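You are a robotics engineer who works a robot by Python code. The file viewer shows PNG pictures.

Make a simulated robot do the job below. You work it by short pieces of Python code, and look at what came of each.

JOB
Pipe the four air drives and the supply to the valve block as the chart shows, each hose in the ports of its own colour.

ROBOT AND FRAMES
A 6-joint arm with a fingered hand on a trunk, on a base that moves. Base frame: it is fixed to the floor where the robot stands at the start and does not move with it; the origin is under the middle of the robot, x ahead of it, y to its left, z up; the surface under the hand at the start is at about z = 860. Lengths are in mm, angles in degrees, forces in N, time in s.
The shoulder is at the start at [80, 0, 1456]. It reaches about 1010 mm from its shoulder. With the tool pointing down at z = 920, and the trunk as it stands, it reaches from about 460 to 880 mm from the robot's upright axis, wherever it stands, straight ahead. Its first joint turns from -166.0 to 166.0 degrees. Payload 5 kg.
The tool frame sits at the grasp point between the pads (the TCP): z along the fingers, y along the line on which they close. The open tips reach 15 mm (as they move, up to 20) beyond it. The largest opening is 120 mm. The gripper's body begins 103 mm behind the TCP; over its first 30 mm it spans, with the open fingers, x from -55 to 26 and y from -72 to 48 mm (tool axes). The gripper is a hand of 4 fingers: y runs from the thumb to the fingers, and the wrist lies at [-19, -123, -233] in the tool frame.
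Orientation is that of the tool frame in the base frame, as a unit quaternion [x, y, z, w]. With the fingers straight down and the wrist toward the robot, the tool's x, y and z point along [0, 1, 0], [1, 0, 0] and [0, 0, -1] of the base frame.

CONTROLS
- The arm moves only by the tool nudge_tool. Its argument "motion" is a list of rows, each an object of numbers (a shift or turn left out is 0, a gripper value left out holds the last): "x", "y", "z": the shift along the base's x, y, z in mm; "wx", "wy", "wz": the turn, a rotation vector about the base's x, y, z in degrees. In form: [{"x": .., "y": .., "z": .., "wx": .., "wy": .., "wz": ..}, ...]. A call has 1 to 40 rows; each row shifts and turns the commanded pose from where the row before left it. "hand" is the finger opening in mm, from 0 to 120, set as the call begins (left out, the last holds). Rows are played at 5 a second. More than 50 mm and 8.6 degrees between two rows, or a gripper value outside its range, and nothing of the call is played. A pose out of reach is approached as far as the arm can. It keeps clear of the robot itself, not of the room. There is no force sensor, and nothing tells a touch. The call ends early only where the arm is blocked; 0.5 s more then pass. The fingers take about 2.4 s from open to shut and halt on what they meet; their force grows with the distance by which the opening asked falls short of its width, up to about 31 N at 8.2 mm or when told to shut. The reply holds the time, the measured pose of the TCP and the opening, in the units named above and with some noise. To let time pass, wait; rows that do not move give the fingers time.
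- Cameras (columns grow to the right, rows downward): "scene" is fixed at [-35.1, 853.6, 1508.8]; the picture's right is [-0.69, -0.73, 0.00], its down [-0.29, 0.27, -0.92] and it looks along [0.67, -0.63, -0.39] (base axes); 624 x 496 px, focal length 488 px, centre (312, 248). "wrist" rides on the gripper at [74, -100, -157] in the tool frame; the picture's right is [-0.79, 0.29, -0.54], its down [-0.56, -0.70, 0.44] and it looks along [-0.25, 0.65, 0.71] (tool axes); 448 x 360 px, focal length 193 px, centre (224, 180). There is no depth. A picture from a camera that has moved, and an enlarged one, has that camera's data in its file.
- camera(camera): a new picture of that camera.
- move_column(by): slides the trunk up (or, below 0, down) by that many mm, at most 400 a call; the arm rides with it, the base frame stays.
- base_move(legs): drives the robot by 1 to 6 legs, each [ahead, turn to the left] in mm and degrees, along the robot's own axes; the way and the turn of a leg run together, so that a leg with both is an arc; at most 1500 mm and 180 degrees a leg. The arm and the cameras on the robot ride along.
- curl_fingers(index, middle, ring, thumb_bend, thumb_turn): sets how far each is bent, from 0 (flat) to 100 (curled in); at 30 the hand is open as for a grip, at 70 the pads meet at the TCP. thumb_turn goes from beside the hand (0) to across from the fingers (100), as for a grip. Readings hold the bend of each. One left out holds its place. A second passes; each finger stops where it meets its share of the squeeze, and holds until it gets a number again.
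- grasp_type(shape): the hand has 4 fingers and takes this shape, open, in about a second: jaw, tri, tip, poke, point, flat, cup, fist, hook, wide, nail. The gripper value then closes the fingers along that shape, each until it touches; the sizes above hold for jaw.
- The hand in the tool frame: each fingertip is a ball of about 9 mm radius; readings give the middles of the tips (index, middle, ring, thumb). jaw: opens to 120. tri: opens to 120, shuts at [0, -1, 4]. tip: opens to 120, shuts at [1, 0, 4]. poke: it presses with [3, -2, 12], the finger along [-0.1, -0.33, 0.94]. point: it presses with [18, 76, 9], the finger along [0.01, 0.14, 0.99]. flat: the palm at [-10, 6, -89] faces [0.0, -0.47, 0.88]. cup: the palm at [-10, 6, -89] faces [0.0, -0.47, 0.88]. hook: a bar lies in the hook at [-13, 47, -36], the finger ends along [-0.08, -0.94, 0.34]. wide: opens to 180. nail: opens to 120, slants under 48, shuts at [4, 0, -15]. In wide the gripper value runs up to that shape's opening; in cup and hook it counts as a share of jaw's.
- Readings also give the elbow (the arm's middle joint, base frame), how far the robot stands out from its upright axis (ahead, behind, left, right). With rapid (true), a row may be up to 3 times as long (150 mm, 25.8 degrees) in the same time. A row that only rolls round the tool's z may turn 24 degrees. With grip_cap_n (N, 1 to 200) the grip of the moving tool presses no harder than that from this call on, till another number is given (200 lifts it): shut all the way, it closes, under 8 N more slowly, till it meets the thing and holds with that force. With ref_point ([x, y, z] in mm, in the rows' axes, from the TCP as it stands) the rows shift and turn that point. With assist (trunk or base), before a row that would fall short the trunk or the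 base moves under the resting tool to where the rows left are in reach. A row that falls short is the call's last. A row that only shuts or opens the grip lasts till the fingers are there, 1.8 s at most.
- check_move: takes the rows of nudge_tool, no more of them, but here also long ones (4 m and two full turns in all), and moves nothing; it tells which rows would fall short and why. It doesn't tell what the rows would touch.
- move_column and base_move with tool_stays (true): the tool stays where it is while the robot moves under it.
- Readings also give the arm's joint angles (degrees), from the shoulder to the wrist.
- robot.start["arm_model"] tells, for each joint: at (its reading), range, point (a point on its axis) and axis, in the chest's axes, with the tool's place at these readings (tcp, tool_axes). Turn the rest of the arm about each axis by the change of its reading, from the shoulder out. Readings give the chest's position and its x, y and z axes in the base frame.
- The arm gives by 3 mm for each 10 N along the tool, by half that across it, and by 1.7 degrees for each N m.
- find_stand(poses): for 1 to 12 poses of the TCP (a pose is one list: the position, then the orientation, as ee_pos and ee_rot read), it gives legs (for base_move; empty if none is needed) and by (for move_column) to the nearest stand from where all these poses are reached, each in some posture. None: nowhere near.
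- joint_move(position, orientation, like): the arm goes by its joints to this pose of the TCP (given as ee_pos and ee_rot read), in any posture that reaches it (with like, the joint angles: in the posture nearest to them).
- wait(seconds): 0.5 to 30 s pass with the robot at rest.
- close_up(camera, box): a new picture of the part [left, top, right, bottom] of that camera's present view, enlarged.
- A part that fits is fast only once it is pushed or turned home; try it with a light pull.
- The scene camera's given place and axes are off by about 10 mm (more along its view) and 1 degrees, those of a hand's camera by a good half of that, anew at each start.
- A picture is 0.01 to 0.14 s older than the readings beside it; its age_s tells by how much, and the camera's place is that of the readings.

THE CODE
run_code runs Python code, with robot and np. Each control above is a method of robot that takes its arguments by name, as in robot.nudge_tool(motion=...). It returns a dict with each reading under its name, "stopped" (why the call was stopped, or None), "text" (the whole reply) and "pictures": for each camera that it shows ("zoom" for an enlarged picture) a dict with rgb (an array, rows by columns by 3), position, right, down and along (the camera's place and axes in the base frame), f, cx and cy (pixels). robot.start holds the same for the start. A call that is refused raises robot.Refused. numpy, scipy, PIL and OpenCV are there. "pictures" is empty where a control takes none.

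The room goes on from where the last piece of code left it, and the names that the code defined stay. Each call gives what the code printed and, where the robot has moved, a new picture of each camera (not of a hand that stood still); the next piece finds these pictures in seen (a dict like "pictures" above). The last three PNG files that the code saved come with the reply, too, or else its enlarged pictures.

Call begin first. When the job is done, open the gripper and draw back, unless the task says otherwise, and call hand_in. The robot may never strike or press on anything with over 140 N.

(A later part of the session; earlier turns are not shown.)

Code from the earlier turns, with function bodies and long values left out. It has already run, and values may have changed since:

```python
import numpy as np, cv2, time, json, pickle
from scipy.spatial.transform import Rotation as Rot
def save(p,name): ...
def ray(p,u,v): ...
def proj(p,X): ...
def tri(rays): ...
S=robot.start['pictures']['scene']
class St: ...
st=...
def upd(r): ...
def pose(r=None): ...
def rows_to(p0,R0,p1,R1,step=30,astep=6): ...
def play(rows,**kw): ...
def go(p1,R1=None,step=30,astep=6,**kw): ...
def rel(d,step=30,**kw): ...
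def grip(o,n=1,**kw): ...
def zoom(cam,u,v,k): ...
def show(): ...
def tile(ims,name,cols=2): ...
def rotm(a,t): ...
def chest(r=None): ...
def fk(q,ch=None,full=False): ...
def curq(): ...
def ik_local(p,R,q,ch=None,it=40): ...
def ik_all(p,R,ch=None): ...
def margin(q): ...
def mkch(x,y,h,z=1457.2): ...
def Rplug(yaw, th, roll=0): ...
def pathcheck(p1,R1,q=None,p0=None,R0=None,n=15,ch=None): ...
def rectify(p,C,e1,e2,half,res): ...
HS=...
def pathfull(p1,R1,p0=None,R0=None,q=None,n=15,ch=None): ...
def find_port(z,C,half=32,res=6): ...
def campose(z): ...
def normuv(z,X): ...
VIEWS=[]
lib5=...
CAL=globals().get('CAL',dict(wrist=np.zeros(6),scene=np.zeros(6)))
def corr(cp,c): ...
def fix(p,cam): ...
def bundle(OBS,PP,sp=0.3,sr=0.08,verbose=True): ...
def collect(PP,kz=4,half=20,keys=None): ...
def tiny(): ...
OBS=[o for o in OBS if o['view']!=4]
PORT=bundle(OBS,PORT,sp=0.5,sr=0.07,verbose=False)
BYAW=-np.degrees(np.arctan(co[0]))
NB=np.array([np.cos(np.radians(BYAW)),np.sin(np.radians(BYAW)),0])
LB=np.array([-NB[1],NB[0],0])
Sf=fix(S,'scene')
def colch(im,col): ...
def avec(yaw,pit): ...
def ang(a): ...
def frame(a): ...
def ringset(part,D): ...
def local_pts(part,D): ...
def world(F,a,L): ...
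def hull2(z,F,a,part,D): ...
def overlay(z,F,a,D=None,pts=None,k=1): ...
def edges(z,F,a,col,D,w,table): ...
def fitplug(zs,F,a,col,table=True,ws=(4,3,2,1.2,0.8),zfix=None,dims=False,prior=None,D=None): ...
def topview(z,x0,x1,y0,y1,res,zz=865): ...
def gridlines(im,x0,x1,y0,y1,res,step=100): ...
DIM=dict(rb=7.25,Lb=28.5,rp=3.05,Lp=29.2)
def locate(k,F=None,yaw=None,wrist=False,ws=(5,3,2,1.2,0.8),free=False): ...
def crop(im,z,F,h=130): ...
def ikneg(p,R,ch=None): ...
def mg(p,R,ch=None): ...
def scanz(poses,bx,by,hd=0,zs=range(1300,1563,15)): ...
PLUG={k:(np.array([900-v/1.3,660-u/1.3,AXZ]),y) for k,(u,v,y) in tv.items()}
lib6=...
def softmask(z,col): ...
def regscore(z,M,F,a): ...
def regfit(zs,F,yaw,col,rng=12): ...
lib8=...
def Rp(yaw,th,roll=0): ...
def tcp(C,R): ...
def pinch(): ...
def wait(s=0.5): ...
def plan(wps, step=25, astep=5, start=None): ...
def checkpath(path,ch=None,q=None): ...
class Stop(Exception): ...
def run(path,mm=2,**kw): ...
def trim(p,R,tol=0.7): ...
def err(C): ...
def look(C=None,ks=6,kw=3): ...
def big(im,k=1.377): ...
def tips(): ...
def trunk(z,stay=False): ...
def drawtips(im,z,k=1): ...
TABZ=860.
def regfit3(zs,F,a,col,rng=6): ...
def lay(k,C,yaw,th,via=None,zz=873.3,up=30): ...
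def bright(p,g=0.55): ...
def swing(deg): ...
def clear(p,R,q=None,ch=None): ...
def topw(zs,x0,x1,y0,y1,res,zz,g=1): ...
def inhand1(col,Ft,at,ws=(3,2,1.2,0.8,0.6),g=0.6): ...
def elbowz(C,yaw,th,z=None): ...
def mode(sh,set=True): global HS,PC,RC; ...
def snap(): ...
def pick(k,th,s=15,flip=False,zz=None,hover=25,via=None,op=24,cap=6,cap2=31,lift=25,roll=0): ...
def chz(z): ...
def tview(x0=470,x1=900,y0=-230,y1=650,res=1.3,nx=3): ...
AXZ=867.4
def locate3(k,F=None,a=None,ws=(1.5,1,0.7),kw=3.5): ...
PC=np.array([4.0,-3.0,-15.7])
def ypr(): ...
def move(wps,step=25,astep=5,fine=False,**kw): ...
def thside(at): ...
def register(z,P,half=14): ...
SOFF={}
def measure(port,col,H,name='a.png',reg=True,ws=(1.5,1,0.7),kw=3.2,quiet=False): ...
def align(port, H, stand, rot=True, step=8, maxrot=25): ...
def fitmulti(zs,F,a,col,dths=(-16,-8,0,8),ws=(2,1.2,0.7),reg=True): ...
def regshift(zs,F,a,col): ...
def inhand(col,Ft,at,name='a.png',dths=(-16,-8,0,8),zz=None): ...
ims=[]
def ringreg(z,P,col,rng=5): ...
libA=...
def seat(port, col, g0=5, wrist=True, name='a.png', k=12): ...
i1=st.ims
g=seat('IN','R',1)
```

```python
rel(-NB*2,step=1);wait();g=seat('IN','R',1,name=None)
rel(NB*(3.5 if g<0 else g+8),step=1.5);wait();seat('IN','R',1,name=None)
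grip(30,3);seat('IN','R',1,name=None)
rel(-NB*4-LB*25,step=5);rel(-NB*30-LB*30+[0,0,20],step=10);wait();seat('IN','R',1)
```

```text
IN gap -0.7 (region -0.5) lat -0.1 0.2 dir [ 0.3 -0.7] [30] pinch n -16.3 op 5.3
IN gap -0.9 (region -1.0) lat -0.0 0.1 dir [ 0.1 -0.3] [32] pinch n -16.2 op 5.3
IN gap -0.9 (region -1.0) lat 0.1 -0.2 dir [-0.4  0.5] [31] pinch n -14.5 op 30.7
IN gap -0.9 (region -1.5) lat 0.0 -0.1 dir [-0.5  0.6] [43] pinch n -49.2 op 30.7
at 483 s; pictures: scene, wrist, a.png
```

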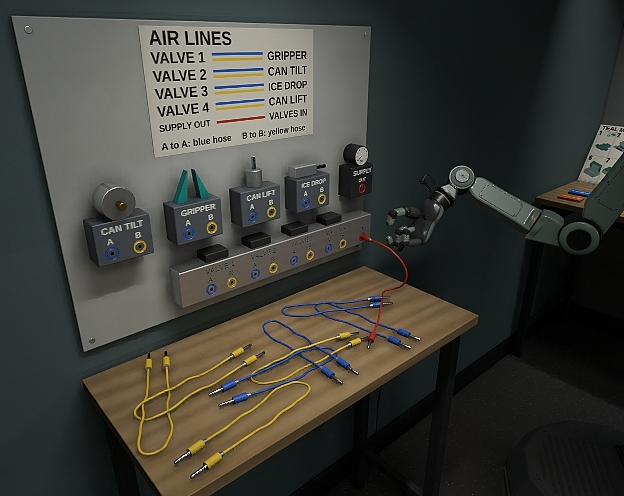

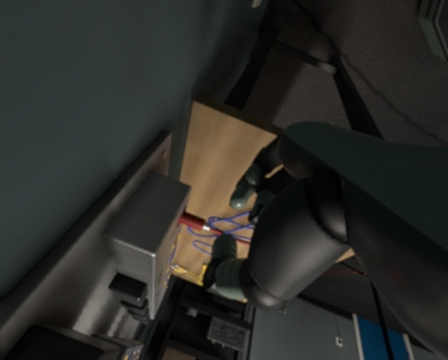

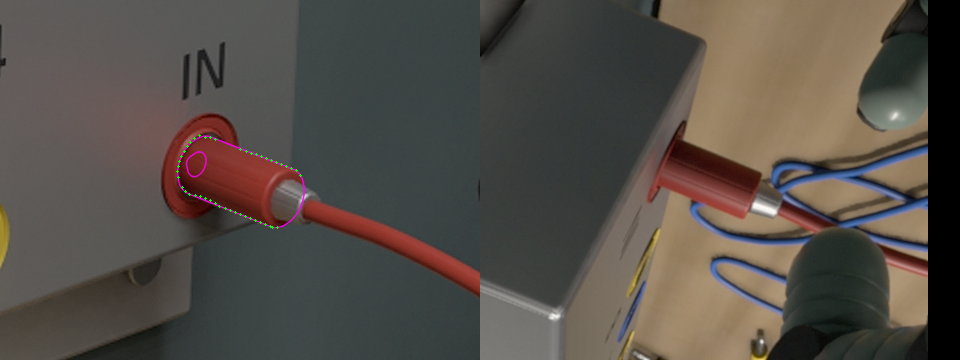

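```python
DONE=['IN']
move([([740,-230,1100],BYAW,20,90),([670,-130,1100],40,25,40),([620,20,1000],110,30,0)])
mode('tip')
PLUG['R1b']=(np.array([588,88,868]),122)
move([([615,45,940],122,30)])
F,a,ims=locate3('R1b',a=avec(122,-8));tile(ims,'a.png')
save(tview(y1=250,nx=2),'b.png')
```

```text
Traceback (most recent call last):
  File "code67", line 3, in <module>
    move([([740,-230,1100],BYAW,20,90),([670,-130,1100],40,25,40),([620,20,1000],110,30,0)])
    ~~~~^^^^^^^^^^^^^^^^^^^^^^^^^^^^^^^^^^^^^^^^^^^^^^^^^^^^^^^^^^^^^^^^^^^^^^^^^^^^^^^^^^^^
Stop: path not ok {'m': -7.1, 'j': 4.2, 'cz': 106, 'cx': 9, 'q': array([  -8.8,   32.9,  106.8,    0.7, -122.1,  113. ])}
at 483 s; pictures: none, as the robot has not moved
```

```python
libA+=r'''
def chz(z): c,Rc=chest();return np.array([c[0],c[1],z]),Rc
def besttrunk(path,zs=range(1260,1561,30)):
    z0=st.r['chest position'][2];out=[];sub=path[::2]+[path[-1]]
    for z in zs:
        q=ikneg(*pose(),chz(z))
        if q is None or margin(q)<2: continue
        d=checkpath(sub,chz(z),q)
        if d['j']<30 and d['cz']>-4: out.append((min(d['m'],22)-abs(z-z0)/60,z,d['m']))
    return max(out) if out else None
def move(wps,step=25,astep=5,fine=False,also=None,**kw):
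    path=plan(wps,step,astep);w=wps[-1]
    full=plan(wps+also,step,astep) if also else path
    d=checkpath(full)
    if d['m']<6:
        b=besttrunk(full)
        if b is not None and b[2]>max(d['m'],3):
            print('trunk',b[1],'margin',b[2]);trunk(b[1],True);path=plan(wps,step,astep)
    run(path,**kw);st.e=np.array([w[1],w[2],w[3] if len(w)>3 else 0.],float);wait()
    if fine: trim(*path[-1])
'''
exec(libA);open('libA.py','w').write(libA)
move([([740,-230,1090],BYAW,20,90),([680,-130,1090],40,30,40),([620,20,1000],110,30,0)])
mode('tip')
PLUG['R1b']=(np.array([588,88,868]),122)
move([([615,45,940],122,30)])
F,a,ims=locate3('R1b',a=avec(122,-8));tile(ims,'a.png')
save(tview(y1=250,nx=2),'b.png')
```

```text
trunk 1560 margin 19.5
R1b [586.1  90.2 866.8] [117.4  -2.2] centre [592.7  77.5 867.3] {'n': [30, 55], 'N': [36, 59], 'med': [0.17, 0.18]}
at 499 s; pictures: scene, wrist, a.png, b.png
```

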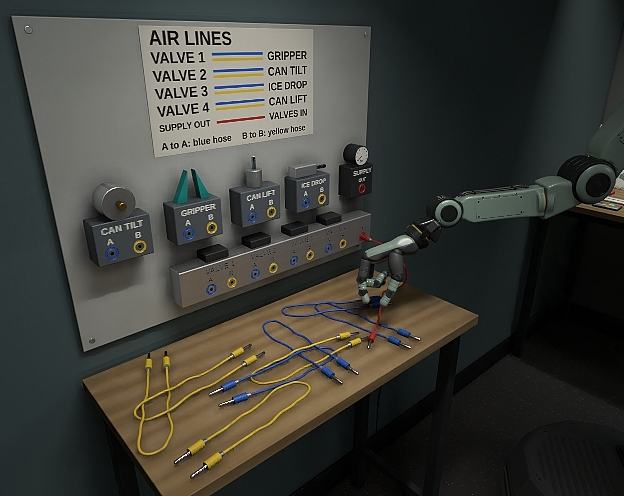

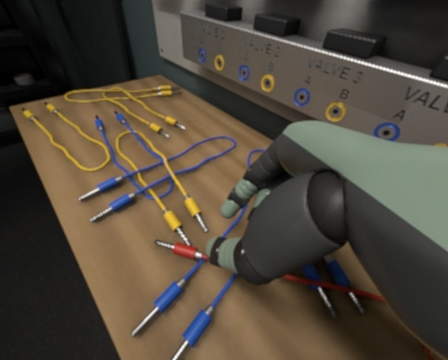

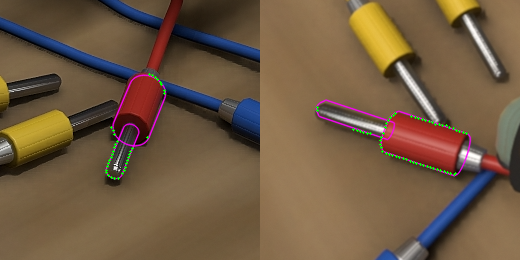

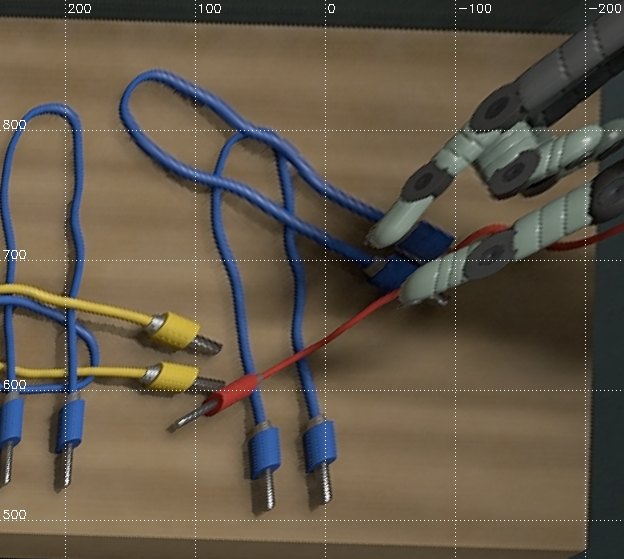

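```python
KEYS=['B4a','B4b','B2a','B2b','B1a','B1b','Y3a','Y3b','Y1a','Y1b']
PTS=dict(PORT)
def plugobs(cam,vi,Wf=None):
    got=[]
    for k in KEYS:
        F,y=PLUG[k];C=F-14.25*avec(y,0);PTS.setdefault(k,C.copy())
        if cam=='wrist':
            d=(C-Wf['position'])@Wf['along']
            if d<60: continue
            u,v=proj(Wf,C)
            if not(25<u<423 and 25<v<335) or np.linalg.norm(C-Wf['position'])>560: continue
            z0=zoom('wrist',u,v,min(6,max(2,d/55)))
        else: z0=zoom('scene',*proj(Sf,C),6)
        z=fix(z0,cam);F1,a,sc=regfit([z],F,y,k[0],4)
        F1,a,info,pts=fitplug([z],F1,a,k[0],table=False,ws=(1.2,0.8,0.6),zfix=AXZ)
        if sc>0.62 and info['n'][0]>55 and np.linalg.norm(F1-F)<7:
            OBS.append(dict(cam=cam,k=k,uv=normuv(z,F1-14.25*a),cp=campose(z0),view=vi));got.append(k+str((F1-F)[:2]))
    print(cam,vi,' '.join(got))
def calview():
    collect(PORT);plugobs('wrist',len(VIEWS)-1,fix(VIEWS[-1]['W'],'wrist'))
calview()
for w in [([560,-60,960],150,30),([600,130,1000],120,35),([520,260,1010],95,45)]:
    move([w]);calview()
move([([560,100,1050],100,35),([560,-170,1080],120,30)])
plugobs('scene',-1)
PTS={k:v for k,v in PTS.items() if k in PORT or sum(o['k']==k for o in OBS)>=2};OBS=[o for o in OBS if o['k'] in PTS]
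src=lib5.replace("(P[:,0]-np.mean(P[:,0]))/10]","(P[:18,0]-0.0307*P[:18,1]-np.mean(P[:18,0]-0.0307*P[:18,1]))/0.5]").replace("(e*(193/0.1 if c=='wrist' else 488/0.05)).ravel()","(e*(193/0.1 if c=='wrist' else 488/0.05)*np.where(idx<18,1,0.35)[:,None]).ravel()")
exec(src);open('lib5.py','w').write(src);old={k:v.copy() for k,v in CAL.items()}
PN=bundle(OBS,PTS,sp=0.8,sr=0.1);tiny()
```

```text
10 V1B[-0.6 -2.1] V2A[-0.6 -2. ] V2B[-0.6 -1.8] V3A[-0.6 -1.6] V3B[-0.6 -1.6] V4A[-0.7 -1.4]
wrist 10 B4a[ 0.8 -3.1] B4b[ 0.3 -1.9] Y3a[-0.8 -3.1] Y3b[-0.7 -3. ]
11 V2A[-3.4 -1. ] V2B[-3.1 -1. ] V3A[-2.9 -0.9] V3B[-2.8 -1. ]
wrist 11 B4a[ 1.1 -4. ] B4b[ 0.7 -3. ]
12 GA[0.7 0.5] GB[0.3 0.5] LA[-0.2  0.4] LB[-0.4  0.4] V1A[ 0.1 -0.1] V1B[-0.1 -0.1] V2A[-0.3 -0.2]
wrist 12 B2a[-1.2 -1.1] B1a[0.1 0.2] B1b[-0.1  0.5] Y3a[ 0.5 -0.2] Y3b[ 0.1 -0.2]
trunk 1500 margin 31.2
13 TA[-0.5 -1.3] TB[-0.4 -1.2] GA[-0.3 -1.1] GB[-0.3 -1.1] V1A[-0.6 -1. ] V1B[-0.6 -1. ] V2A[-0.5 -0.9] V2B[-0.5 -0.9] V3A[-0.5 -0.8] V3B[-0.5 -0.8]
wrist 13 B1a[ 0.6 -1.2] B1b[ 0.6 -1.1] Y3a[ 0.4 -1.2] Y3b[ 0.4 -1.1] Y1a[ 0.3 -1.2] Y1b[ 0.4 -1.2]
scene -1 B4a[ 1.7 -2.8] B4b[ 1.3 -1.8] B2a[ 1.1 -1.3] B2b[ 1.3 -1.4] B1a[ 1.6 -1.4] B1b[ 1.5 -0.9] Y3a[ 1.7 -1.2] Y3b[ 1.6 -1.2] Y1a[ 1.3 -0.6] Y1b[ 1.2 -0.6]
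wrist [1.8, -1.42, 9.59, 0.61, -0.63, -0.04] [0.46, 0.66, 0.91, 0.05, 0.05, 0.05]
scene [-1.77, -0.49, 21.9, 0.33, -0.3, -0.16] [1.15, 1.5, 1.98, 0.06, 0.05, 0.06]
rms mm [(0, 0.01), (1, 0.04), (2, 0.01), (3, 0.01), (-1, 0.02), (5, 0.02), (6, 0.01), (7, 0.03), (8, 0.02), (9, 0.01), (10, 0.03), (11, 0.04), (12, 0.06), (13, 0.03)]
pose dev rms [0.517, 0.481, 0.497, 0.05, 0.03, 0.038]
TA [ 854.2  540.8 1134.7] [0.8 1.  1.1]
TB [ 852.5  486.8 1134.8] [0.7 0.9 1.1]
GA [ 849.2  380.9 1134.8] [0.7 0.8 1.1]
GB [ 847.6  326.9 1134.8] [0.7 0.7 1.1]
LA [ 844.4  220.9 1134.9] [0.7 0.5 1.1]
LB [ 842.8  166.9 1134.9] [0.7 0.5 1. ]
IA [ 839.5   60.9 1134.9] [0.7 0.4 1. ]
IB [ 837.8    6.9 1134.9] [0.7 0.4 1. ]
SO [ 833.1 -140.9 1135.1] [0.7 0.5 1.1]
V1A [848.1 340.8 989.8] [0.7 0.7 1.2]
V1B [846.4 286.8 989.8] [0.7 0.6 1.1]
V2A [844.4 220.8 989.8] [0.7 0.5 1.1]
V2B [842.7 166.8 989.8] [0.7 0.5 1.1]
V3A [840.8 100.8 989.9] [0.7 0.4 1.1]
V3B [839.1  46.8 989.9] [0.7 0.4 1.1]
V4A [837.  -19.1 989.9] [0.7 0.4 1.1]
V4B [835.3 -73.1 990. ] [0.7 0.4 1.1]
IN [ 832.9 -151.   990. ] [0.7 0.5 1.1]
B4a [548.9  50.3 867.3] [0.5 0.5 1.3]
B4b [553.7   8.1 867.4] [0.5 0.5 1.3]
B2a [569.7 246.3 868. ] [0.6 0.7 1.3]
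B1a [675.4 421.4 867.7] [0.7 0.9 1.3]
B1b [629.8 425.8 867.3] [0.7 0.9 1.3]
Y3a [756.8 343.2 867.4] [0.7 0.8 1.3]
Y3b [714.1 339.7 867.4] [0.7 0.8 1.3]
Y1a [577.2 553.6 867.3] [0.8 1.1 1.4]
Y1b [533.6 548.7 867.2] [0.7 1.1 1.4]
at 513 s; pictures: scene, wrist, t.png
```

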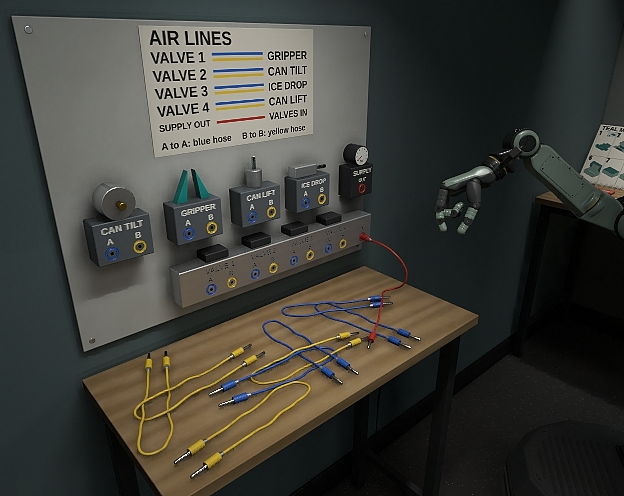

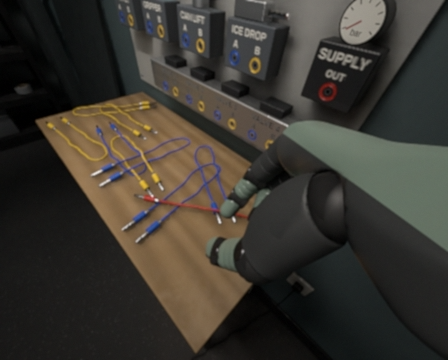

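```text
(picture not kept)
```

```python
PORT={k:PN[k] for k in PORT};Sf=fix(S,'scene');SOFF={};AXZ=867.3
pickle.dump(dict(PORT=PORT,CAL=CAL,PLUG=PLUG),open('state.pkl','wb'))
F,a,ims=locate('R1b',rng=4);
Ft,at=pick('R1b',35,s=19,zz=869.5,via=[([600,40,960],118,35)],op=23,cap=8,cap2=20,lift=25)
Ft,at=inhand('R',Ft,at,dths=(-8,0,8))
```

```text
R1b [586.3  90.  867.3] [118.9  -1.5] {'n': [64], 'N': [66], 'med': [0.07], 'reg': 0.81}
pick err [ 1.3 -1.   3.8] open 5.8 idx [3.0, 11.5, 4.9] thumb [2.7, -16.6, 3.8]
open 0.2 idx [3.1, 3.8, 4.9] thumb [-2.5, -6.0, 3.0]
F [589.6  83.3 895.3] dir [116.3 -12.8] th/side [47.9 -1.4] grip s -13.2 off [ 0.5 -2.5 -0.6] [12, 7] [12, 7]
at 525 s; pictures: scene, wrist, a.png
```

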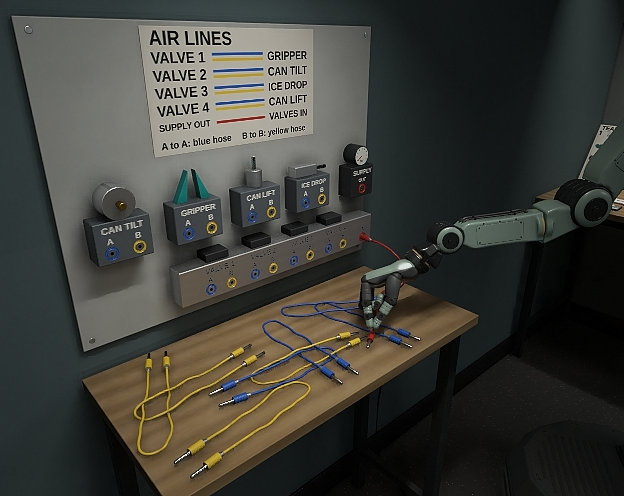

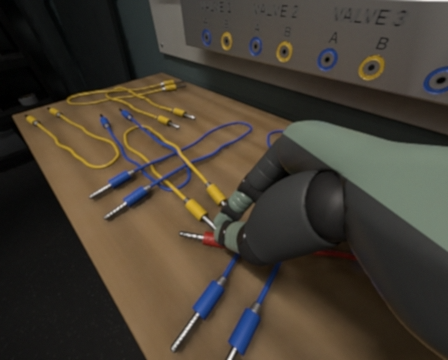

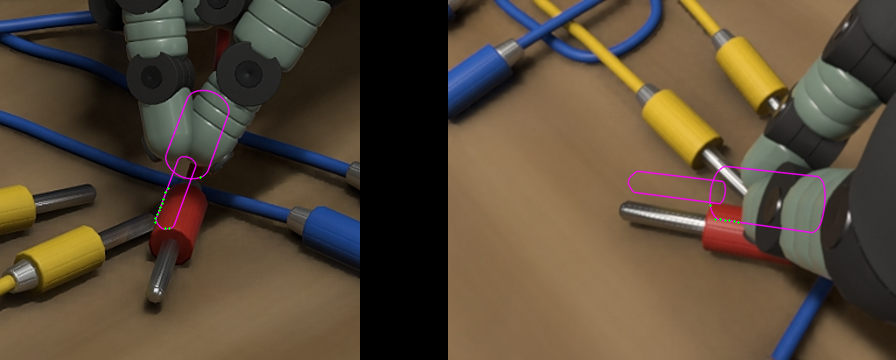

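```python
libA+=r'''
def shift(k,to,yaw,th=8,s=14,flip=False,via=None,hover=45,path=None,h=18,zz=None,op=23,th2=None):
    # gentle tip pinch, carry low, set down; yaw is the pin's heading at the end
    mode('tip')
    Ft,at=pick(k,th,s=s,flip=flip,via=via,hover=hover,op=op,cap=8,cap2=None,lift=h,zz=zz)
    if st.r['opening']<2.5: raise Stop('pinch lost')
    z=pinch()[2];o=-180 if flip else 0;th2=th if th2 is None else th2
    wps=[([q[0],q[1],z+(q[3] if len(q)>3 else 0)],q[2]+o,th) for q in (path or [])]+[([to[0],to[1],z],yaw+o,th2)]
    move(wps,step=8,astep=3);tips()
    if st.r['opening']<2.5: raise Stop('pinch lost on the way')
    rel([0,0,872.3-pinch()[2]],step=3);wait()
    grip(23,3);rel([0,0,25],step=8);wait()
    PLUG[k]=(np.array([to[0],to[1],AXZ])+s*avec(yaw,0),yaw)
'''
exec(libA);open('libA.py','w').write(libA)
grip(23,2);move([([615,40,940],118,30)])
F,a,ims=locate('R1b',rng=4)
shift('R1b',[540,124],118)
move([([565,85,940],118,28)]);mode('nail')
F,a,ims2=locate('R1b',wrist=True);tile(ims+ims2,'a.png',3)
```

```text
R1b [588.   91.2 867.3] [120.2  -1. ] {'n': [70], 'N': [71], 'med': [0.08], 'reg': 0.79}
pick err [0.5 0.5 2.9] open 17.4 idx [2.3, 14.7, 4.6] thumb [0.4, -14.6, 3.2]
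open 12.7 idx [1.3, 13.5, 5.6] thumb [0.5, -15.6, 3.1]
open 10.4 idx [2.0, 13.2, 4.1] thumb [0.0, -14.0, 2.8]
R1b [535.2 138.  867.8] [118.9  -0. ] {'n': [72, 96], 'N': [72, 98], 'med': [0.08, 0.03], 'reg': 0.74}
at 551 s; pictures: scene, wrist, a.png
```

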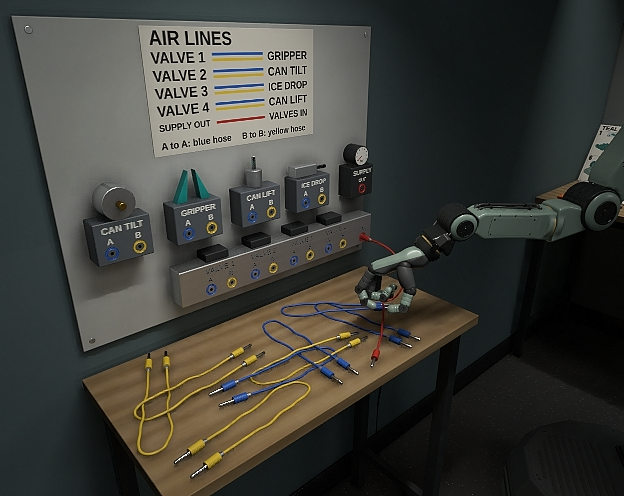

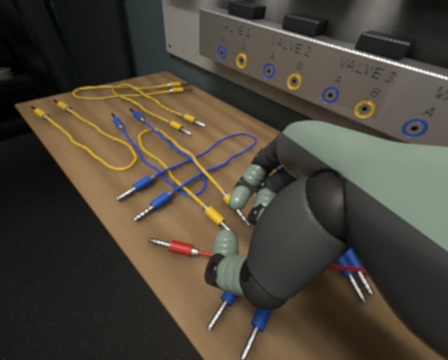

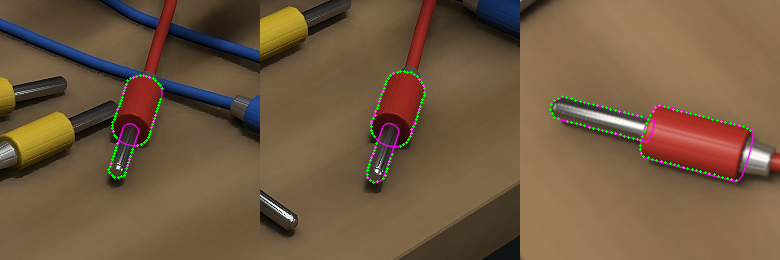

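```python
libB=r'''
def campen(H):
    p,R=pose();c=p+R.apply([75,-105,-163]);F=p+R.apply(H['F']);return float((c-F)@NB+20)
def approach(port,col,H,name='a.png'):
    align(port,H,14);H=measure(port,col,H,dths=(-4,0,4),name=None)
    align(port,H,3);H=measure(port,col,H,dths=(0,),name=None)
    for i in range(3):
        if np.hypot(*H['T'][1:])<0.85 and i>0 or np.hypot(*H['T'][1:])<0.5: break
        align(port,H,2,rot=False);H=measure(port,col,H,dths=(0,),name=None)
    print('camera beyond face at home: %.0f'%campen(H))
    if name: tile(st.ims,name)
    return H
def home(port,col,H,pivot=0,away=None):
    if np.hypot(*H['T'][1:])>1.5 or min(H['info']['n'])<25: raise Stop('not lined up')
    g0=DIM['Lp']-H['T'][0];cum=g0-18;rel(NB*cum,step=2);wait();g=seat(port,col,18,name=None);i0=st.ims[0]
    if g>22: tile(st.ims,'a.png');rel(-NB*cum,step=3);wait();raise Stop('pin did not enter')
    if pivot:
        rel(NB*4,step=2);cum+=4;grip(0,2,grip_cap_n=8);p,R=pose();C=p+R.apply(PC);ax=R.apply([0,1,0]);ax-=NB*(ax@NB);ax/=np.linalg.norm(ax)
        n=int(np.ceil(pivot/2));path=[]
        for s in np.linspace(0,pivot,n+1)[1:]:
            Rs=Rot.from_rotvec(ax*np.radians(s))*R;path.append((C-Rs.apply(PC),Rs))
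        run(path);grip(0,2,grip_cap_n=31);wait();g=seat(port,col,14,name=None)
    for i in range(5):
        over=cum-(g0-g)
        if g<-0.4 or over>10: break
        d=min(g+0.9+max(4-over,1.5),12);rel(NB*d,step=2);cum+=d;wait();g=seat(port,col,max(g-d,1),name=None,wrist=False)
    over=cum-(g0-g);print('over %.1f'%over)
    if g>-0.4:
        rel(-NB*over,step=2);wait();seat(port,col,max(g,1));raise Stop('not home')
    rel(-NB*(over+2.5),step=2);wait();g=seat(port,col,1,name=None,wrist=False)
    if g>-0.2: seat(port,col,max(g,1));raise Stop('came out on the light pull')
    rel(NB*3,step=1.5);grip(30,3)
    R=pose()[1];up=R.apply([0,0,-1]);up-=NB*(up@NB);up/=np.linalg.norm(up)
    rel(-NB*5+up*25,step=5);rel(-NB*30+up*20+[0,0,25],step=10);wait();g=seat(port,col,1,name=None);tile([i0]+st.ims[:1],'a.png')
    if g<-0.4: DONE.append(port);print('DONE',DONE)
'''
exec(libB);open('libB.py','w').write(libB)
Ft,at=pick('R1b',30,s=16.5,lift=25)
Ft,at=inhand('R',Ft,at,dths=(-8,0,8),name=None)
th=thside(at)[0];Cpre=PORT['SO']-NB*(18+29+30)
move([([590,70,940],105,30),([660,0,1030],60,30,30),([720,-90,1110],15,th,75),(Cpre,BYAW,th,90)],step=10,astep=3);tips()
H=dict(F=Ft,a=at,d=np.zeros(3));H=measure('SO','R',H)
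```

```text
pick err [-0.8  1.7  0.9] open 10.2 idx [5.7, 13.2, -15.4] thumb [3.9, -17.8, -17.5]
open 5.4 idx [6.8, 10.3, -14.1] thumb [2.1, -16.0, -16.3]
F [534.7 136.8 888.7] dir [124.3   0.3] th/side [29.5 -8.4] grip s -14.9 off [-2.2  1.2  4.2] [27, 80] [29, 90]
open 5.3 idx [6.8, 10.3, -14.1] thumb [0.5, -15.8, -15.6]
SO tip(n,l,z) [-31.5   1.5   4.8] dir [-3.8  8.1] th/side [ 25.7 -11.2] s -16.3 off [-1.5  1.7  4. ] d [-0.1  0.3  0.4] hole True True [26, 60] [28, 63]
at 574 s; pictures: scene, wrist, a.png
```

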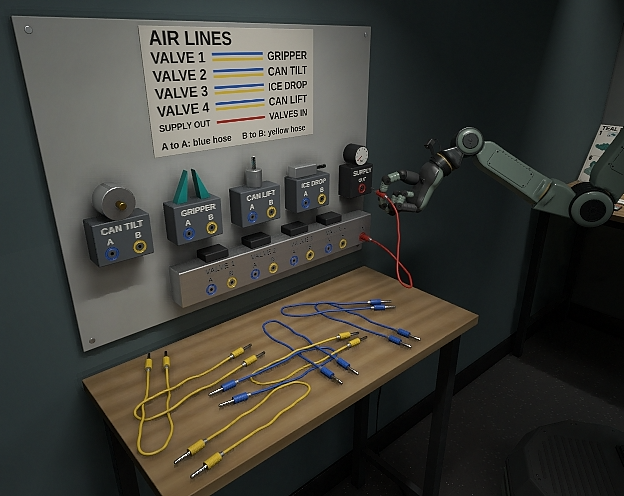

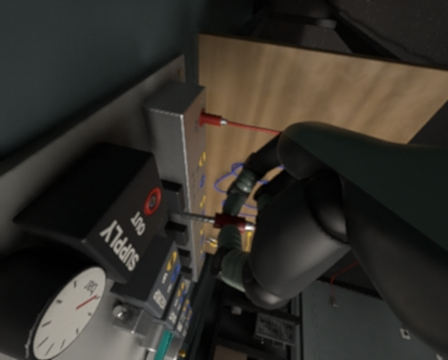

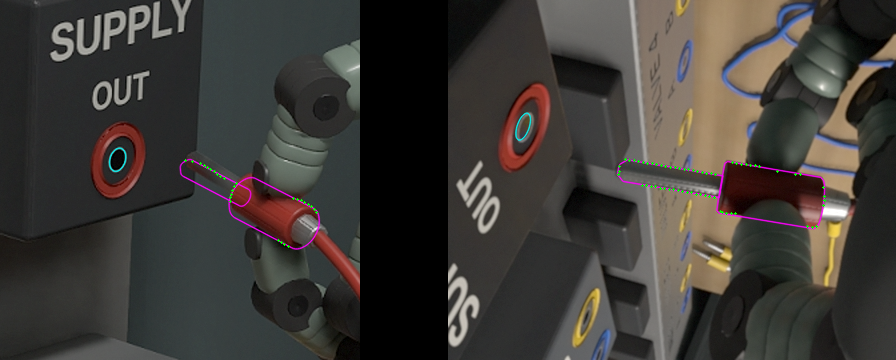

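```python
libB+=r'''
def fitmulti(zs,F,a,col,dths=(-16,-8,0,8),ws=(2,1.2,0.7),reg=True):
    R=pose()[1];ax=R.apply([0,1,0]);ax2=np.cross(a,ax);ax2/=np.linalg.norm(ax2);best=None;C=F-a*16
    sides=(-8,0,8) if len(dths)>1 else (0,)
    starts=[(d,s) for d in dths for s in sides]+([(0,4),(0,-4),(4,0),(-4,0)] if len(dths)==1 else [])
    for d,s in starts:
        a1=(Rot.from_rotvec(-ax*np.radians(d))*Rot.from_rotvec(ax2*np.radians(s))).apply(a);F1=C+a1*16
        if reg: F1,a1=regshift(zs,F1,a1,col)
        o=fitplug(zs,F1,a1,col,table=False,ws=ws);sc=sum(o[2]['n'])
        if best is None or sc>best[0]: best=(sc,o)
    return best[1]
'''
exec(libB);open('libB.py','w').write(libB)
lib6=lib6.replace("g[j]>max(0.2,0.25*g.max())","g[j]>max(0.12,0.2*g.max())");exec(lib6);open('lib6.py','w').write(lib6)
t0=time.time();H=measure('SO','R',H,dths=(-6,0,6));print(time.time()-t0)
```

```text
SO tip(n,l,z) [-31.4  -2.2   7.1] dir [-7.7 10.2] th/side [ 21.7 -13.2] s -16.8 off [-1.1  1.2  3.5] d [-0.2  0.4  0.5] hole True True [61, 54] [65, 60]
3.6316189765930176
at 574 s; pictures: a.png
```

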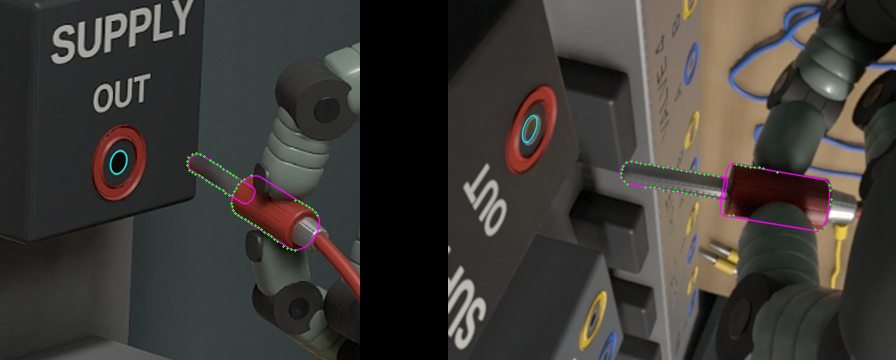

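```python
H=approach('SO','R',H,name='b.png')
home('SO','R',H)
```

```text
SO tip(n,l,z) [-13.5   0.7   0.2] dir [ 0.3 -0.2] th/side [ 22. -13.] s -17.5 off [-0.8  1.4  2.9] d [-0.6  0.2 -0.1] hole True True [67, 58] [69, 61]
SO tip(n,l,z) [-2.  -1.6 -0.2] dir [ 0.  -0.3] th/side [ 21.5 -13. ] s -17.5 off [-0.7  0.   1.9] d [-1.   0.4  0.2] hole True True [65, 59] [70, 62]
Traceback (most recent call last):
  File "code74", line 2, in <module>
    H=approach('SO','R',H,name='b.png')
Stop: path not ok {'m': 18.9, 'j': 0.5, 'cz': 212, 'cx': -10, 'q': array([  6.5,  25.9,  93. ,  34.6, -85.6, 153.1])}
at 578 s; pictures: scene, wrist, 939_zoom.png, 943_zoom.png, 944_zoom.png
```

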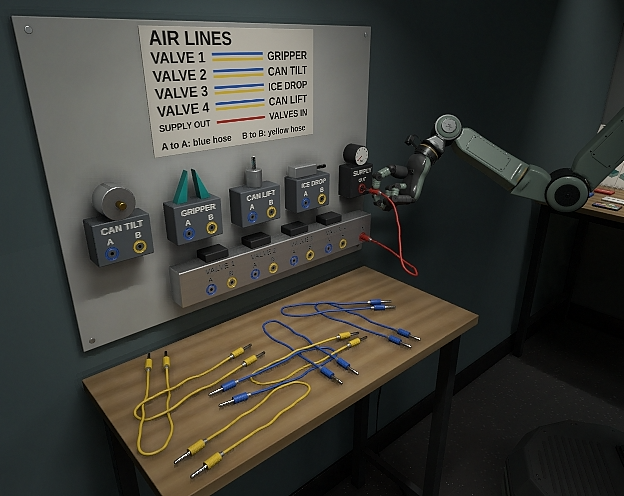

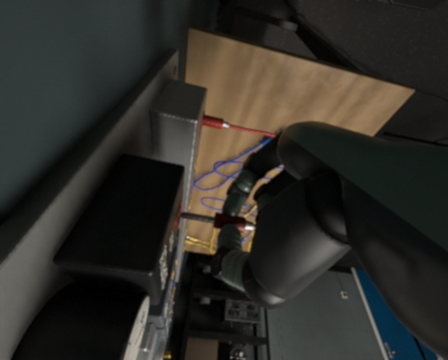

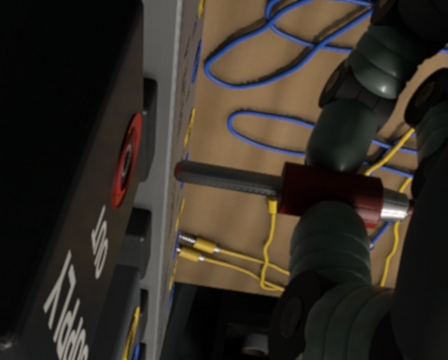

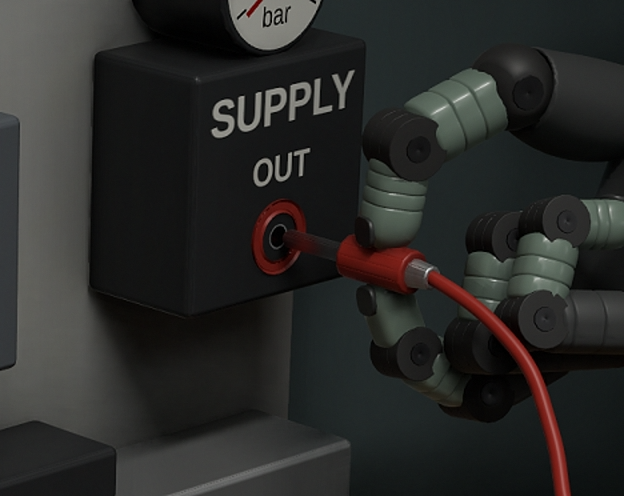

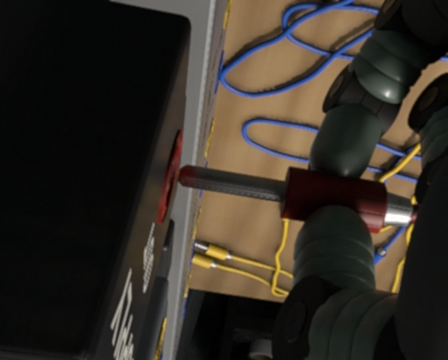

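```python
tiny()
O=PORT['V3A']-LB*(PORT['V3A']@LB)*0;N0=PORT['V3A']@NB
def onface(z,u,v,n=0):
    o,d=ray(z,u,v);X=o+d*(N0+n-o@NB)/(d@NB);return np.array([X@LB,X[2]])
for n,c in dict(T=[(93,226),(154,253)],G=[(173,208),(222,234)],L=[(239,193),(280,218)],I=[(295,180),(329,205)],S=[(352,169),(372,192)],V=[(178,274),(369,241)]).items(): print(n,[onface(Sf,*q) for q in c])
zs=st.zs[0];l0,z0=onface(zs,190,316);o,d=ray(zs,90,290);X=o+d*(l0-o@LB)/(d@LB);print('depth',X@NB-N0,X[2],z0)
print('tops',[onface(Sf,*q,35) for q in [(113,186),(186,170),(252,157),(308,164),(356,144)]],'sol',onface(Sf,206,255,12),onface(Sf,228,249,12),'ports l',{k:round(PORT[k]@LB) for k in PORT})
```

```text
T [array([ 591.8, 1196.4]), array([ 486.6, 1113.4])]
G [array([ 435.6, 1196.9]), array([ 329.1, 1114.1])]
L [array([ 279. , 1197.7]), array([ 168.1, 1114.2])]
I [array([ 120.1, 1199.2]), array([   7.2, 1113. ])]
S [array([ -74.2, 1195.1]), array([-157.7, 1116.4])]
V [array([ 441.4, 1052.3]), array([-155.2,  969. ])]
depth 48.355156610668246 1113.4304548162688 1115.1659106176
tops [array([ 533.6, 1252.7]), array([ 381.7, 1259. ]), array([ 216.6, 1262.5]), array([  48.7, 1221. ]), array([-122.8, 1249.6])] sol [ 366.1 1070.4] [ 309.6 1069. ] ports l {'TA': 567, 'TB': 513, 'GA': 407, 'GB': 353, 'LA': 247, 'LB': 193, 'IA': 87, 'IB': 33, 'SO': -115, 'V1A': 367, 'V1B': 313, 'V2A': 247, 'V2B': 193, 'V3A': 127, 'V3B': 73, 'V4A': 7, 'V4B': -47, 'IN': -125}
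at 578 s; pictures: t.png
```

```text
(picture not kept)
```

```python
tiny()
libB+=r'''
N0=PORT['V3A']@NB
BOX=np.array([[0,485,595,1113,1197],[0,325,435,1113,1197],[0,165,275,1113,1197],[0,5,115,1113,1197],[0,-158,-73,1113,1197],
 [-3,505,575,1197,1265],[12,345,415,1197,1265],[8,195,245,1197,1270],[8,-10,95,1197,1230],[0,-145,-85,1197,1255],[0,-157,442,968,1052],[8,-60,380,1052,1072],[49,-5000,5000,0,3000]],float)
def boxdist(P,r):
    n=(P@NB-N0)[:,None];l=(P@LB)[:,None];z=P[:,2:3]
    d=np.stack([BOX[:,0]-n,np.maximum(BOX[:,1]-l,l-BOX[:,2]),np.maximum(BOX[:,3]-z,z-BOX[:,4])],-1)
    return (np.where((d>0).any(-1),np.linalg.norm(np.clip(d,0,None),axis=-1),d.max(-1)).min(1)-r)
def handpts(p,R):
    S_=np.vstack([HS[:-2],[[75,-105,-163,20],[55,-108,-180,14],[30,-112,-200,14]],HS[-1:]]);return np.array(p)+R.apply(S_[:,:3]),S_[:,3]
def clear(p,R,q=None,ch=None):
    P,r=handpts(p,R)
    if q is not None:
        _,_,pts,_=fk(q,ch,True)
        A=np.array([pts[2]+(pts[4]-pts[2])*s for s in np.linspace(0,1,5)]+[pts[1]+(pts[2]-pts[1])*s for s in np.linspace(0,1,4)])
        P=np.vstack([P,A]);r=np.r_[r,[70]*9]
    d=np.stack([475+0.031*P[:,1]-P[:,0],-210-P[:,1],P[:,1]-640,P[:,2]-TABZ],1)
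    dist=np.where((d>0).any(1),np.linalg.norm(np.clip(d,0,None),axis=1),d.max(1))-r
    return float(min(dist.min(),(P[:,2]-r).min())), float(boxdist(P,r).min())
def homeclear(port,H,pivot=0):
    p,R=pose();F=p+R.apply(H['F']);dn=(PORT[port]-F)@NB+1;C=p+R.apply(PC)+NB*dn;ax=R.apply([0,1,0]);ax-=NB*(ax@NB);ax/=np.linalg.norm(ax)
    R2=Rot.from_rotvec(ax*np.radians(pivot))*R;P,r=handpts(C-R2.apply(PC),R2);d=boxdist(P,r)
    return round(float(d[-4:].min()),1),round(float(d[:-4].min()),1)
'''
libB=libB.replace("print('camera beyond face at home: %.0f'%campen(H))","print('camera beyond face at home: %.0f'%campen(H),'clearance (camera, fingers) with pivot 0/6/12',[homeclear(port,H,v) for v in (0,6,12)])")
libB=libB.replace("def approach(port,col,H,name='a.png'):\n    align(port,H,14);H=measure(port,col,H,dths=(-4,0,4),name=None)\n    align(port,H,3);H=measure(port,col,H,dths=(0,),name=None)","def approach(port,col,H,name='a.png'):\n    if H['T'][0]<-16: align(port,H,14);H=measure(port,col,H,dths=(-4,0,4),name=None)\n    if H['T'][0]<-5: align(port,H,3);H=measure(port,col,H,dths=(0,),name=None)")
exec(libB);open('libB.py','w').write(libB)
lib8=lib8.replace("d['cx']<-8","d['cx']<2");exec(lib8[lib8.index('def run('):lib8.index('def move(')]);open('lib8.py','w').write(lib8)
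H=approach('SO','R',H,name=None)
print([homeclear('SO',H,v) for v in (-6,)])
```

```text
SO tip(n,l,z) [-1.4 -0.6 -0.5] dir [-0.1 -0.2] th/side [ 21.4 -13. ] s -17.4 off [-0.2  0.5  0.8] d [-0.2  0.2  0.2] hole True True [67, 54] [69, 56]
camera beyond face at home: 38 clearance (camera, fingers) with pivot 0/6/12 [(10.4, -2.2), (27.7, -1.9), (45.1, -1.5)]
[(-6.4, -2.4)]
at 579 s; pictures: scene, wrist, t.png
```

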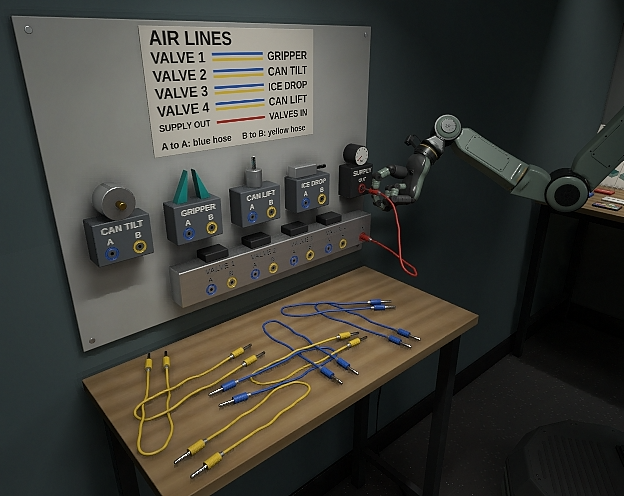

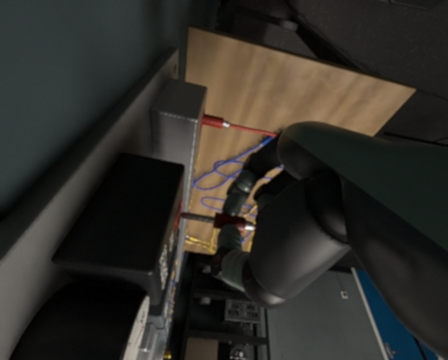

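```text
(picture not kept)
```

```python
tiny()
libB=libB.replace("""p,R=pose();C=p+R.apply(PC);ax=R.apply([0,1,0]);ax-=NB*(ax@NB);ax/=np.linalg.norm(ax)
        n=int(np.ceil(pivot/2));path=[]
        for s in np.linspace(0,pivot,n+1)[1:]:
            Rs=Rot.from_rotvec(ax*np.radians(s))*R;path.append((C-Rs.apply(PC),Rs))
        run(path);""","""p,R=pose();G=H['F']+((PC-H['F'])@H['a'])*H['a'];C=p+R.apply(G);w=straight(H,pivot)
        n=int(np.ceil(np.degrees(np.linalg.norm(w))/2));path=[]
        for s in np.linspace(0,1,n+1)[1:]:
            Rs=R*Rot.from_rotvec(w*s);path.append((C-Rs.apply(G),Rs))
        run(path);""").replace("    if pivot:\n","    if pivot is not None:\n").replace("def home(port,col,H,pivot=0,","def home(port,col,H,pivot=None,")
libB+=r'''
def straight(H,pivot):
    th,sd=thside(H['a']);th=np.radians(th+pivot);sd=np.radians(np.clip(sd,-4,0));t=np.array([np.cos(th)*np.cos(sd),np.sin(sd),np.sin(th)*np.cos(sd)])
    w=np.cross(t,H['a']);n=np.linalg.norm(w);return w/n*np.arcsin(n) if n>1e-6 else np.array([1e-4,0,0])
def homeclear(port,H,pivot=None):
    p,R=pose();F=p+R.apply(H['F']);dn=(PORT[port]-F)@NB+1;C=p+R.apply(PC)+NB*dn
    R2=R if pivot is None else R*Rot.from_rotvec(straight(H,pivot));P,r=handpts(C-R2.apply(PC),R2);d=boxdist(P,r)
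    return round(float(d[-4:].min()),1),round(float(d[:-4].min()),1)
'''
libB=libB.replace("with pivot 0/6/12',[homeclear(port,H,v) for v in (0,6,12)]","as is, pivot 0/6/12',[homeclear(port,H,v) for v in (None,0,6,12)]")
exec(libB);open('libB.py','w').write(libB)
print([homeclear('SO',H,v) for v in (None,0,4)])
home('SO','R',H,pivot=3)
```

```text
[(10.4, -2.2), (26.0, 5.2), (37.4, 5.4)]
SO gap 17.7 (region 19.0) lat -0.0 0.1 dir [5.8 2.1] [43] pinch n -36.0 op 5.3
SO gap 14.9 (region 16.0) lat 0.1 -0.1 dir [7.5 3.1] [43] pinch n -32.9 op 5.4
SO gap 9.4 (region 10.5) lat 0.1 -0.3 dir [6.2 4.3] [26] pinch n -24.5 op 4.9
SO gap 0.7 (region 1.5) lat 0.1 -0.1 dir [-0.2  1.3] [22] pinch n -15.0 op 5.2
over 10.5
SO gap 0.4 (region 1.0) lat 0.0 0.0 dir [ 0.3 -0.1] [28] pinch n -17.2 op 4.5
Traceback (most recent call last):
  File "code77", line 24, in <module>
    home('SO','R',H,pivot=3)
    ~~~~^^^^^^^^^^^^^^^^^^^^
Stop: not home
at 592 s; pictures: scene, wrist, t.png, a.png
```

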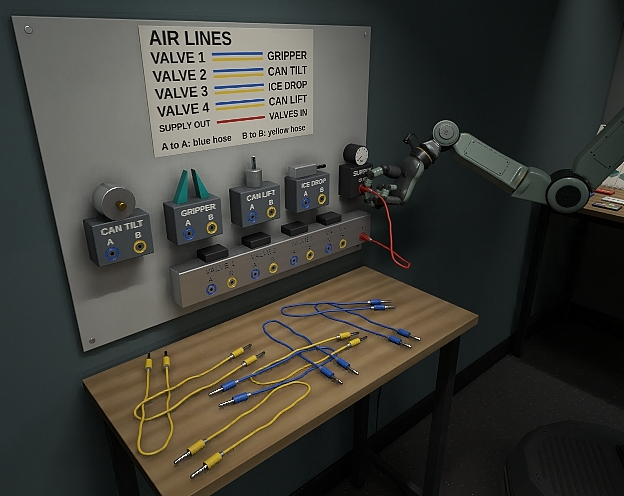

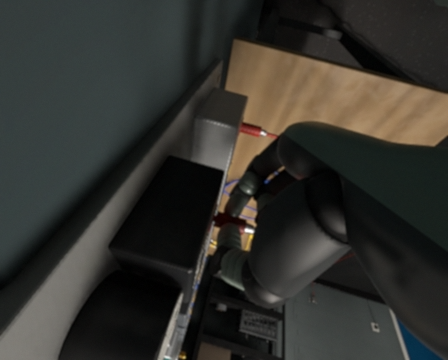

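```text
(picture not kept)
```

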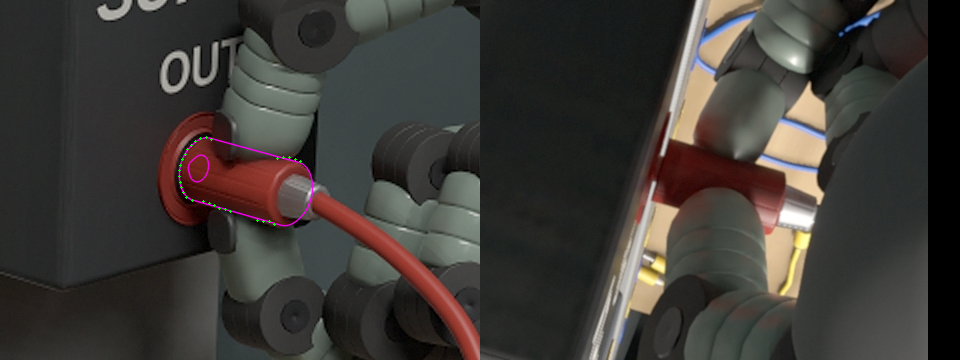

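```python
tiny()
libB+=r'''
def regrip(port,col,back=2.5):
    grip(22,3);wait();g=seat(port,col,2,name=None,wrist=False)
    R=pose()[1];dn=R.apply([0,0,1]);dn-=NB*(dn@NB);dn/=np.linalg.norm(dn)
    C=PORT[port]-NB*(g+17.5+back)-dn*1.0-st.H['d'];d=C-pinch();rel(d,step=2);wait()
    grip(0,3,grip_cap_n=8);grip(0,2,grip_cap_n=31);wait()
    return seat(port,col,max(g,1),name=None,wrist=False)
def finish(port,col,over,i0=None):
    rel(-NB*(over+2.5),step=2);wait();g=seat(port,col,1,name=None,wrist=False)
    if g>-0.3: seat(port,col,max(g,1));raise Stop('came out on the light pull')
    rel(NB*3,step=1.5);grip(30,3)
    R=pose()[1];up=R.apply([0,0,-1]);up-=NB*(up@NB);up/=np.linalg.norm(up)
    rel(-NB*5+up*25,step=5);rel(-NB*30+up*20+[0,0,25],step=10);wait();g=seat(port,col,1,name=None);tile(([i0] if i0 is not None else [])+st.ims[:1],'a.png')
    if g<-0.4: DONE.append(port);print('DONE',DONE)
'''
exec(libB);open('libB.py','w').write(libB);st.H=H
g=regrip('SO','R')
rel(NB*(g+1+3),step=1.5);wait();g2=seat('SO','R',1,name=None)
rel(NB*2,step=1);wait();g2=seat('SO','R',1)
```

```text
SO gap 0.4 (region 1.0) lat -0.0 0.0 dir [0.7 0.1] [35] pinch n -19.6 op 22.6
SO gap 0.7 (region 1.0) lat 0.0 -0.1 dir [0.1 0.5] [27] pinch n -20.2 op 4.6
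SO gap 0.6 (region 1.0) lat 0.0 -0.1 dir [-0.   0.8] [27] pinch n -20.3 op 4.7
SO gap 0.5 (region 1.0) lat 0.0 -0.1 dir [-0.2  0.9] [25] pinch n -18.9 op 4.7
at 601 s; pictures: scene, wrist, t.png, a.png
```

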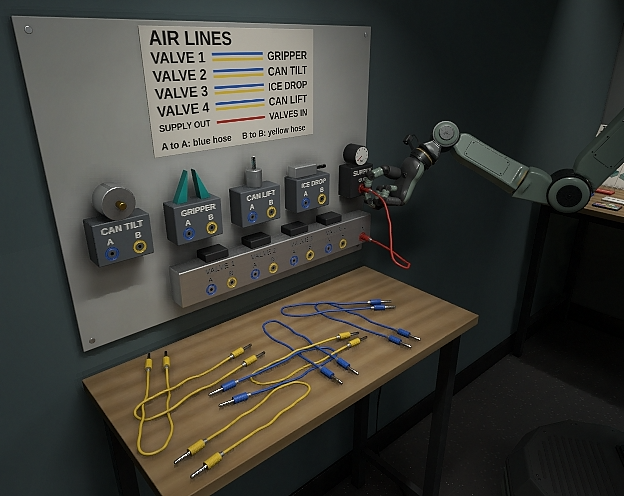

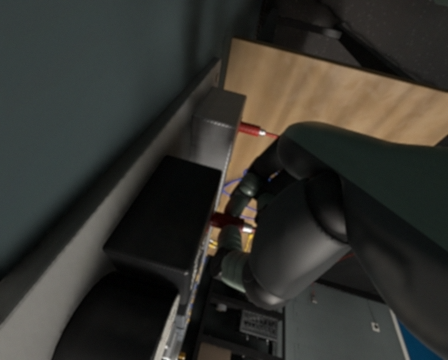

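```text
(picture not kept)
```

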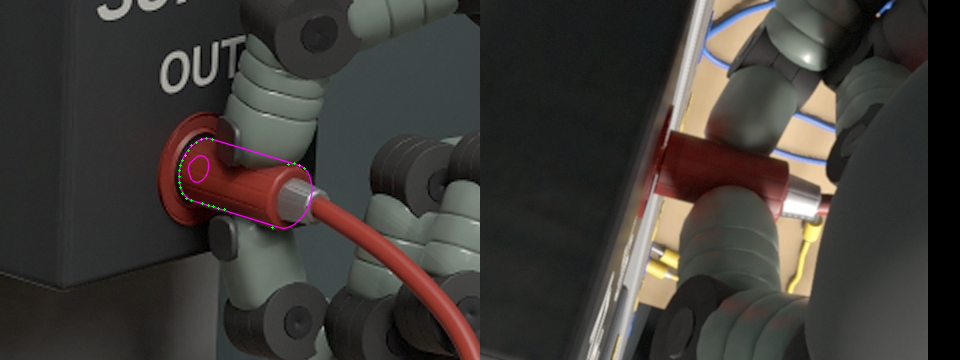

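```python
tiny()
for i in range(2):
    rel(NB*2,step=2);wait();g2=seat('SO','R',1,name=None);print(st.r['fingertips'][0],st.r['fingertips'][3])
i1=st.ims
seat('IN','R',1,name=None,wrist=False);tile(i1+st.ims,'a.png',3);print(SOFF)
```

```text
SO gap -0.0 (region 0.0) lat 0.0 -0.0 dir [-0.4  1.1] [22] pinch n -19.0 op 5.0
[5.6, 9.5, -14.2] [0.8, -17.1, -16.7]
SO gap -1.0 (region -1.0) lat 0.0 -0.0 dir [-0.3  0.9] [19] pinch n -15.9 op 5.0
[5.6, 9.5, -14.2] [0.8, -17.1, -16.7]
IN gap -0.9 (region -1.0) lat 0.0 -0.1 dir [0.  0.2] [38] pinch n -16.1 op 5.0
{'SO': array([-0., -0., -0.])}
at 603 s; pictures: scene, wrist, t.png, a.png
```

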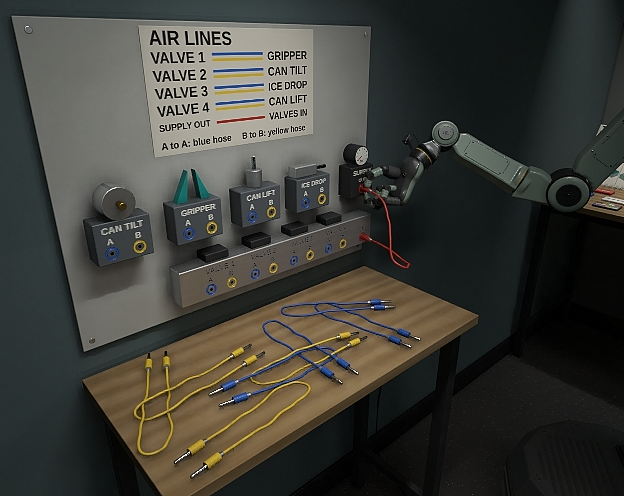

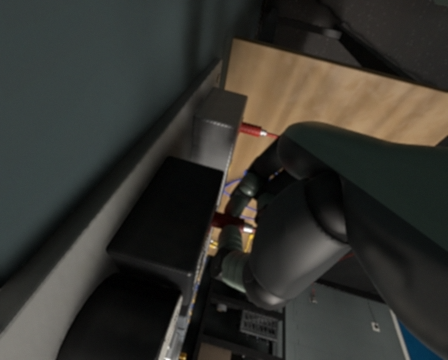

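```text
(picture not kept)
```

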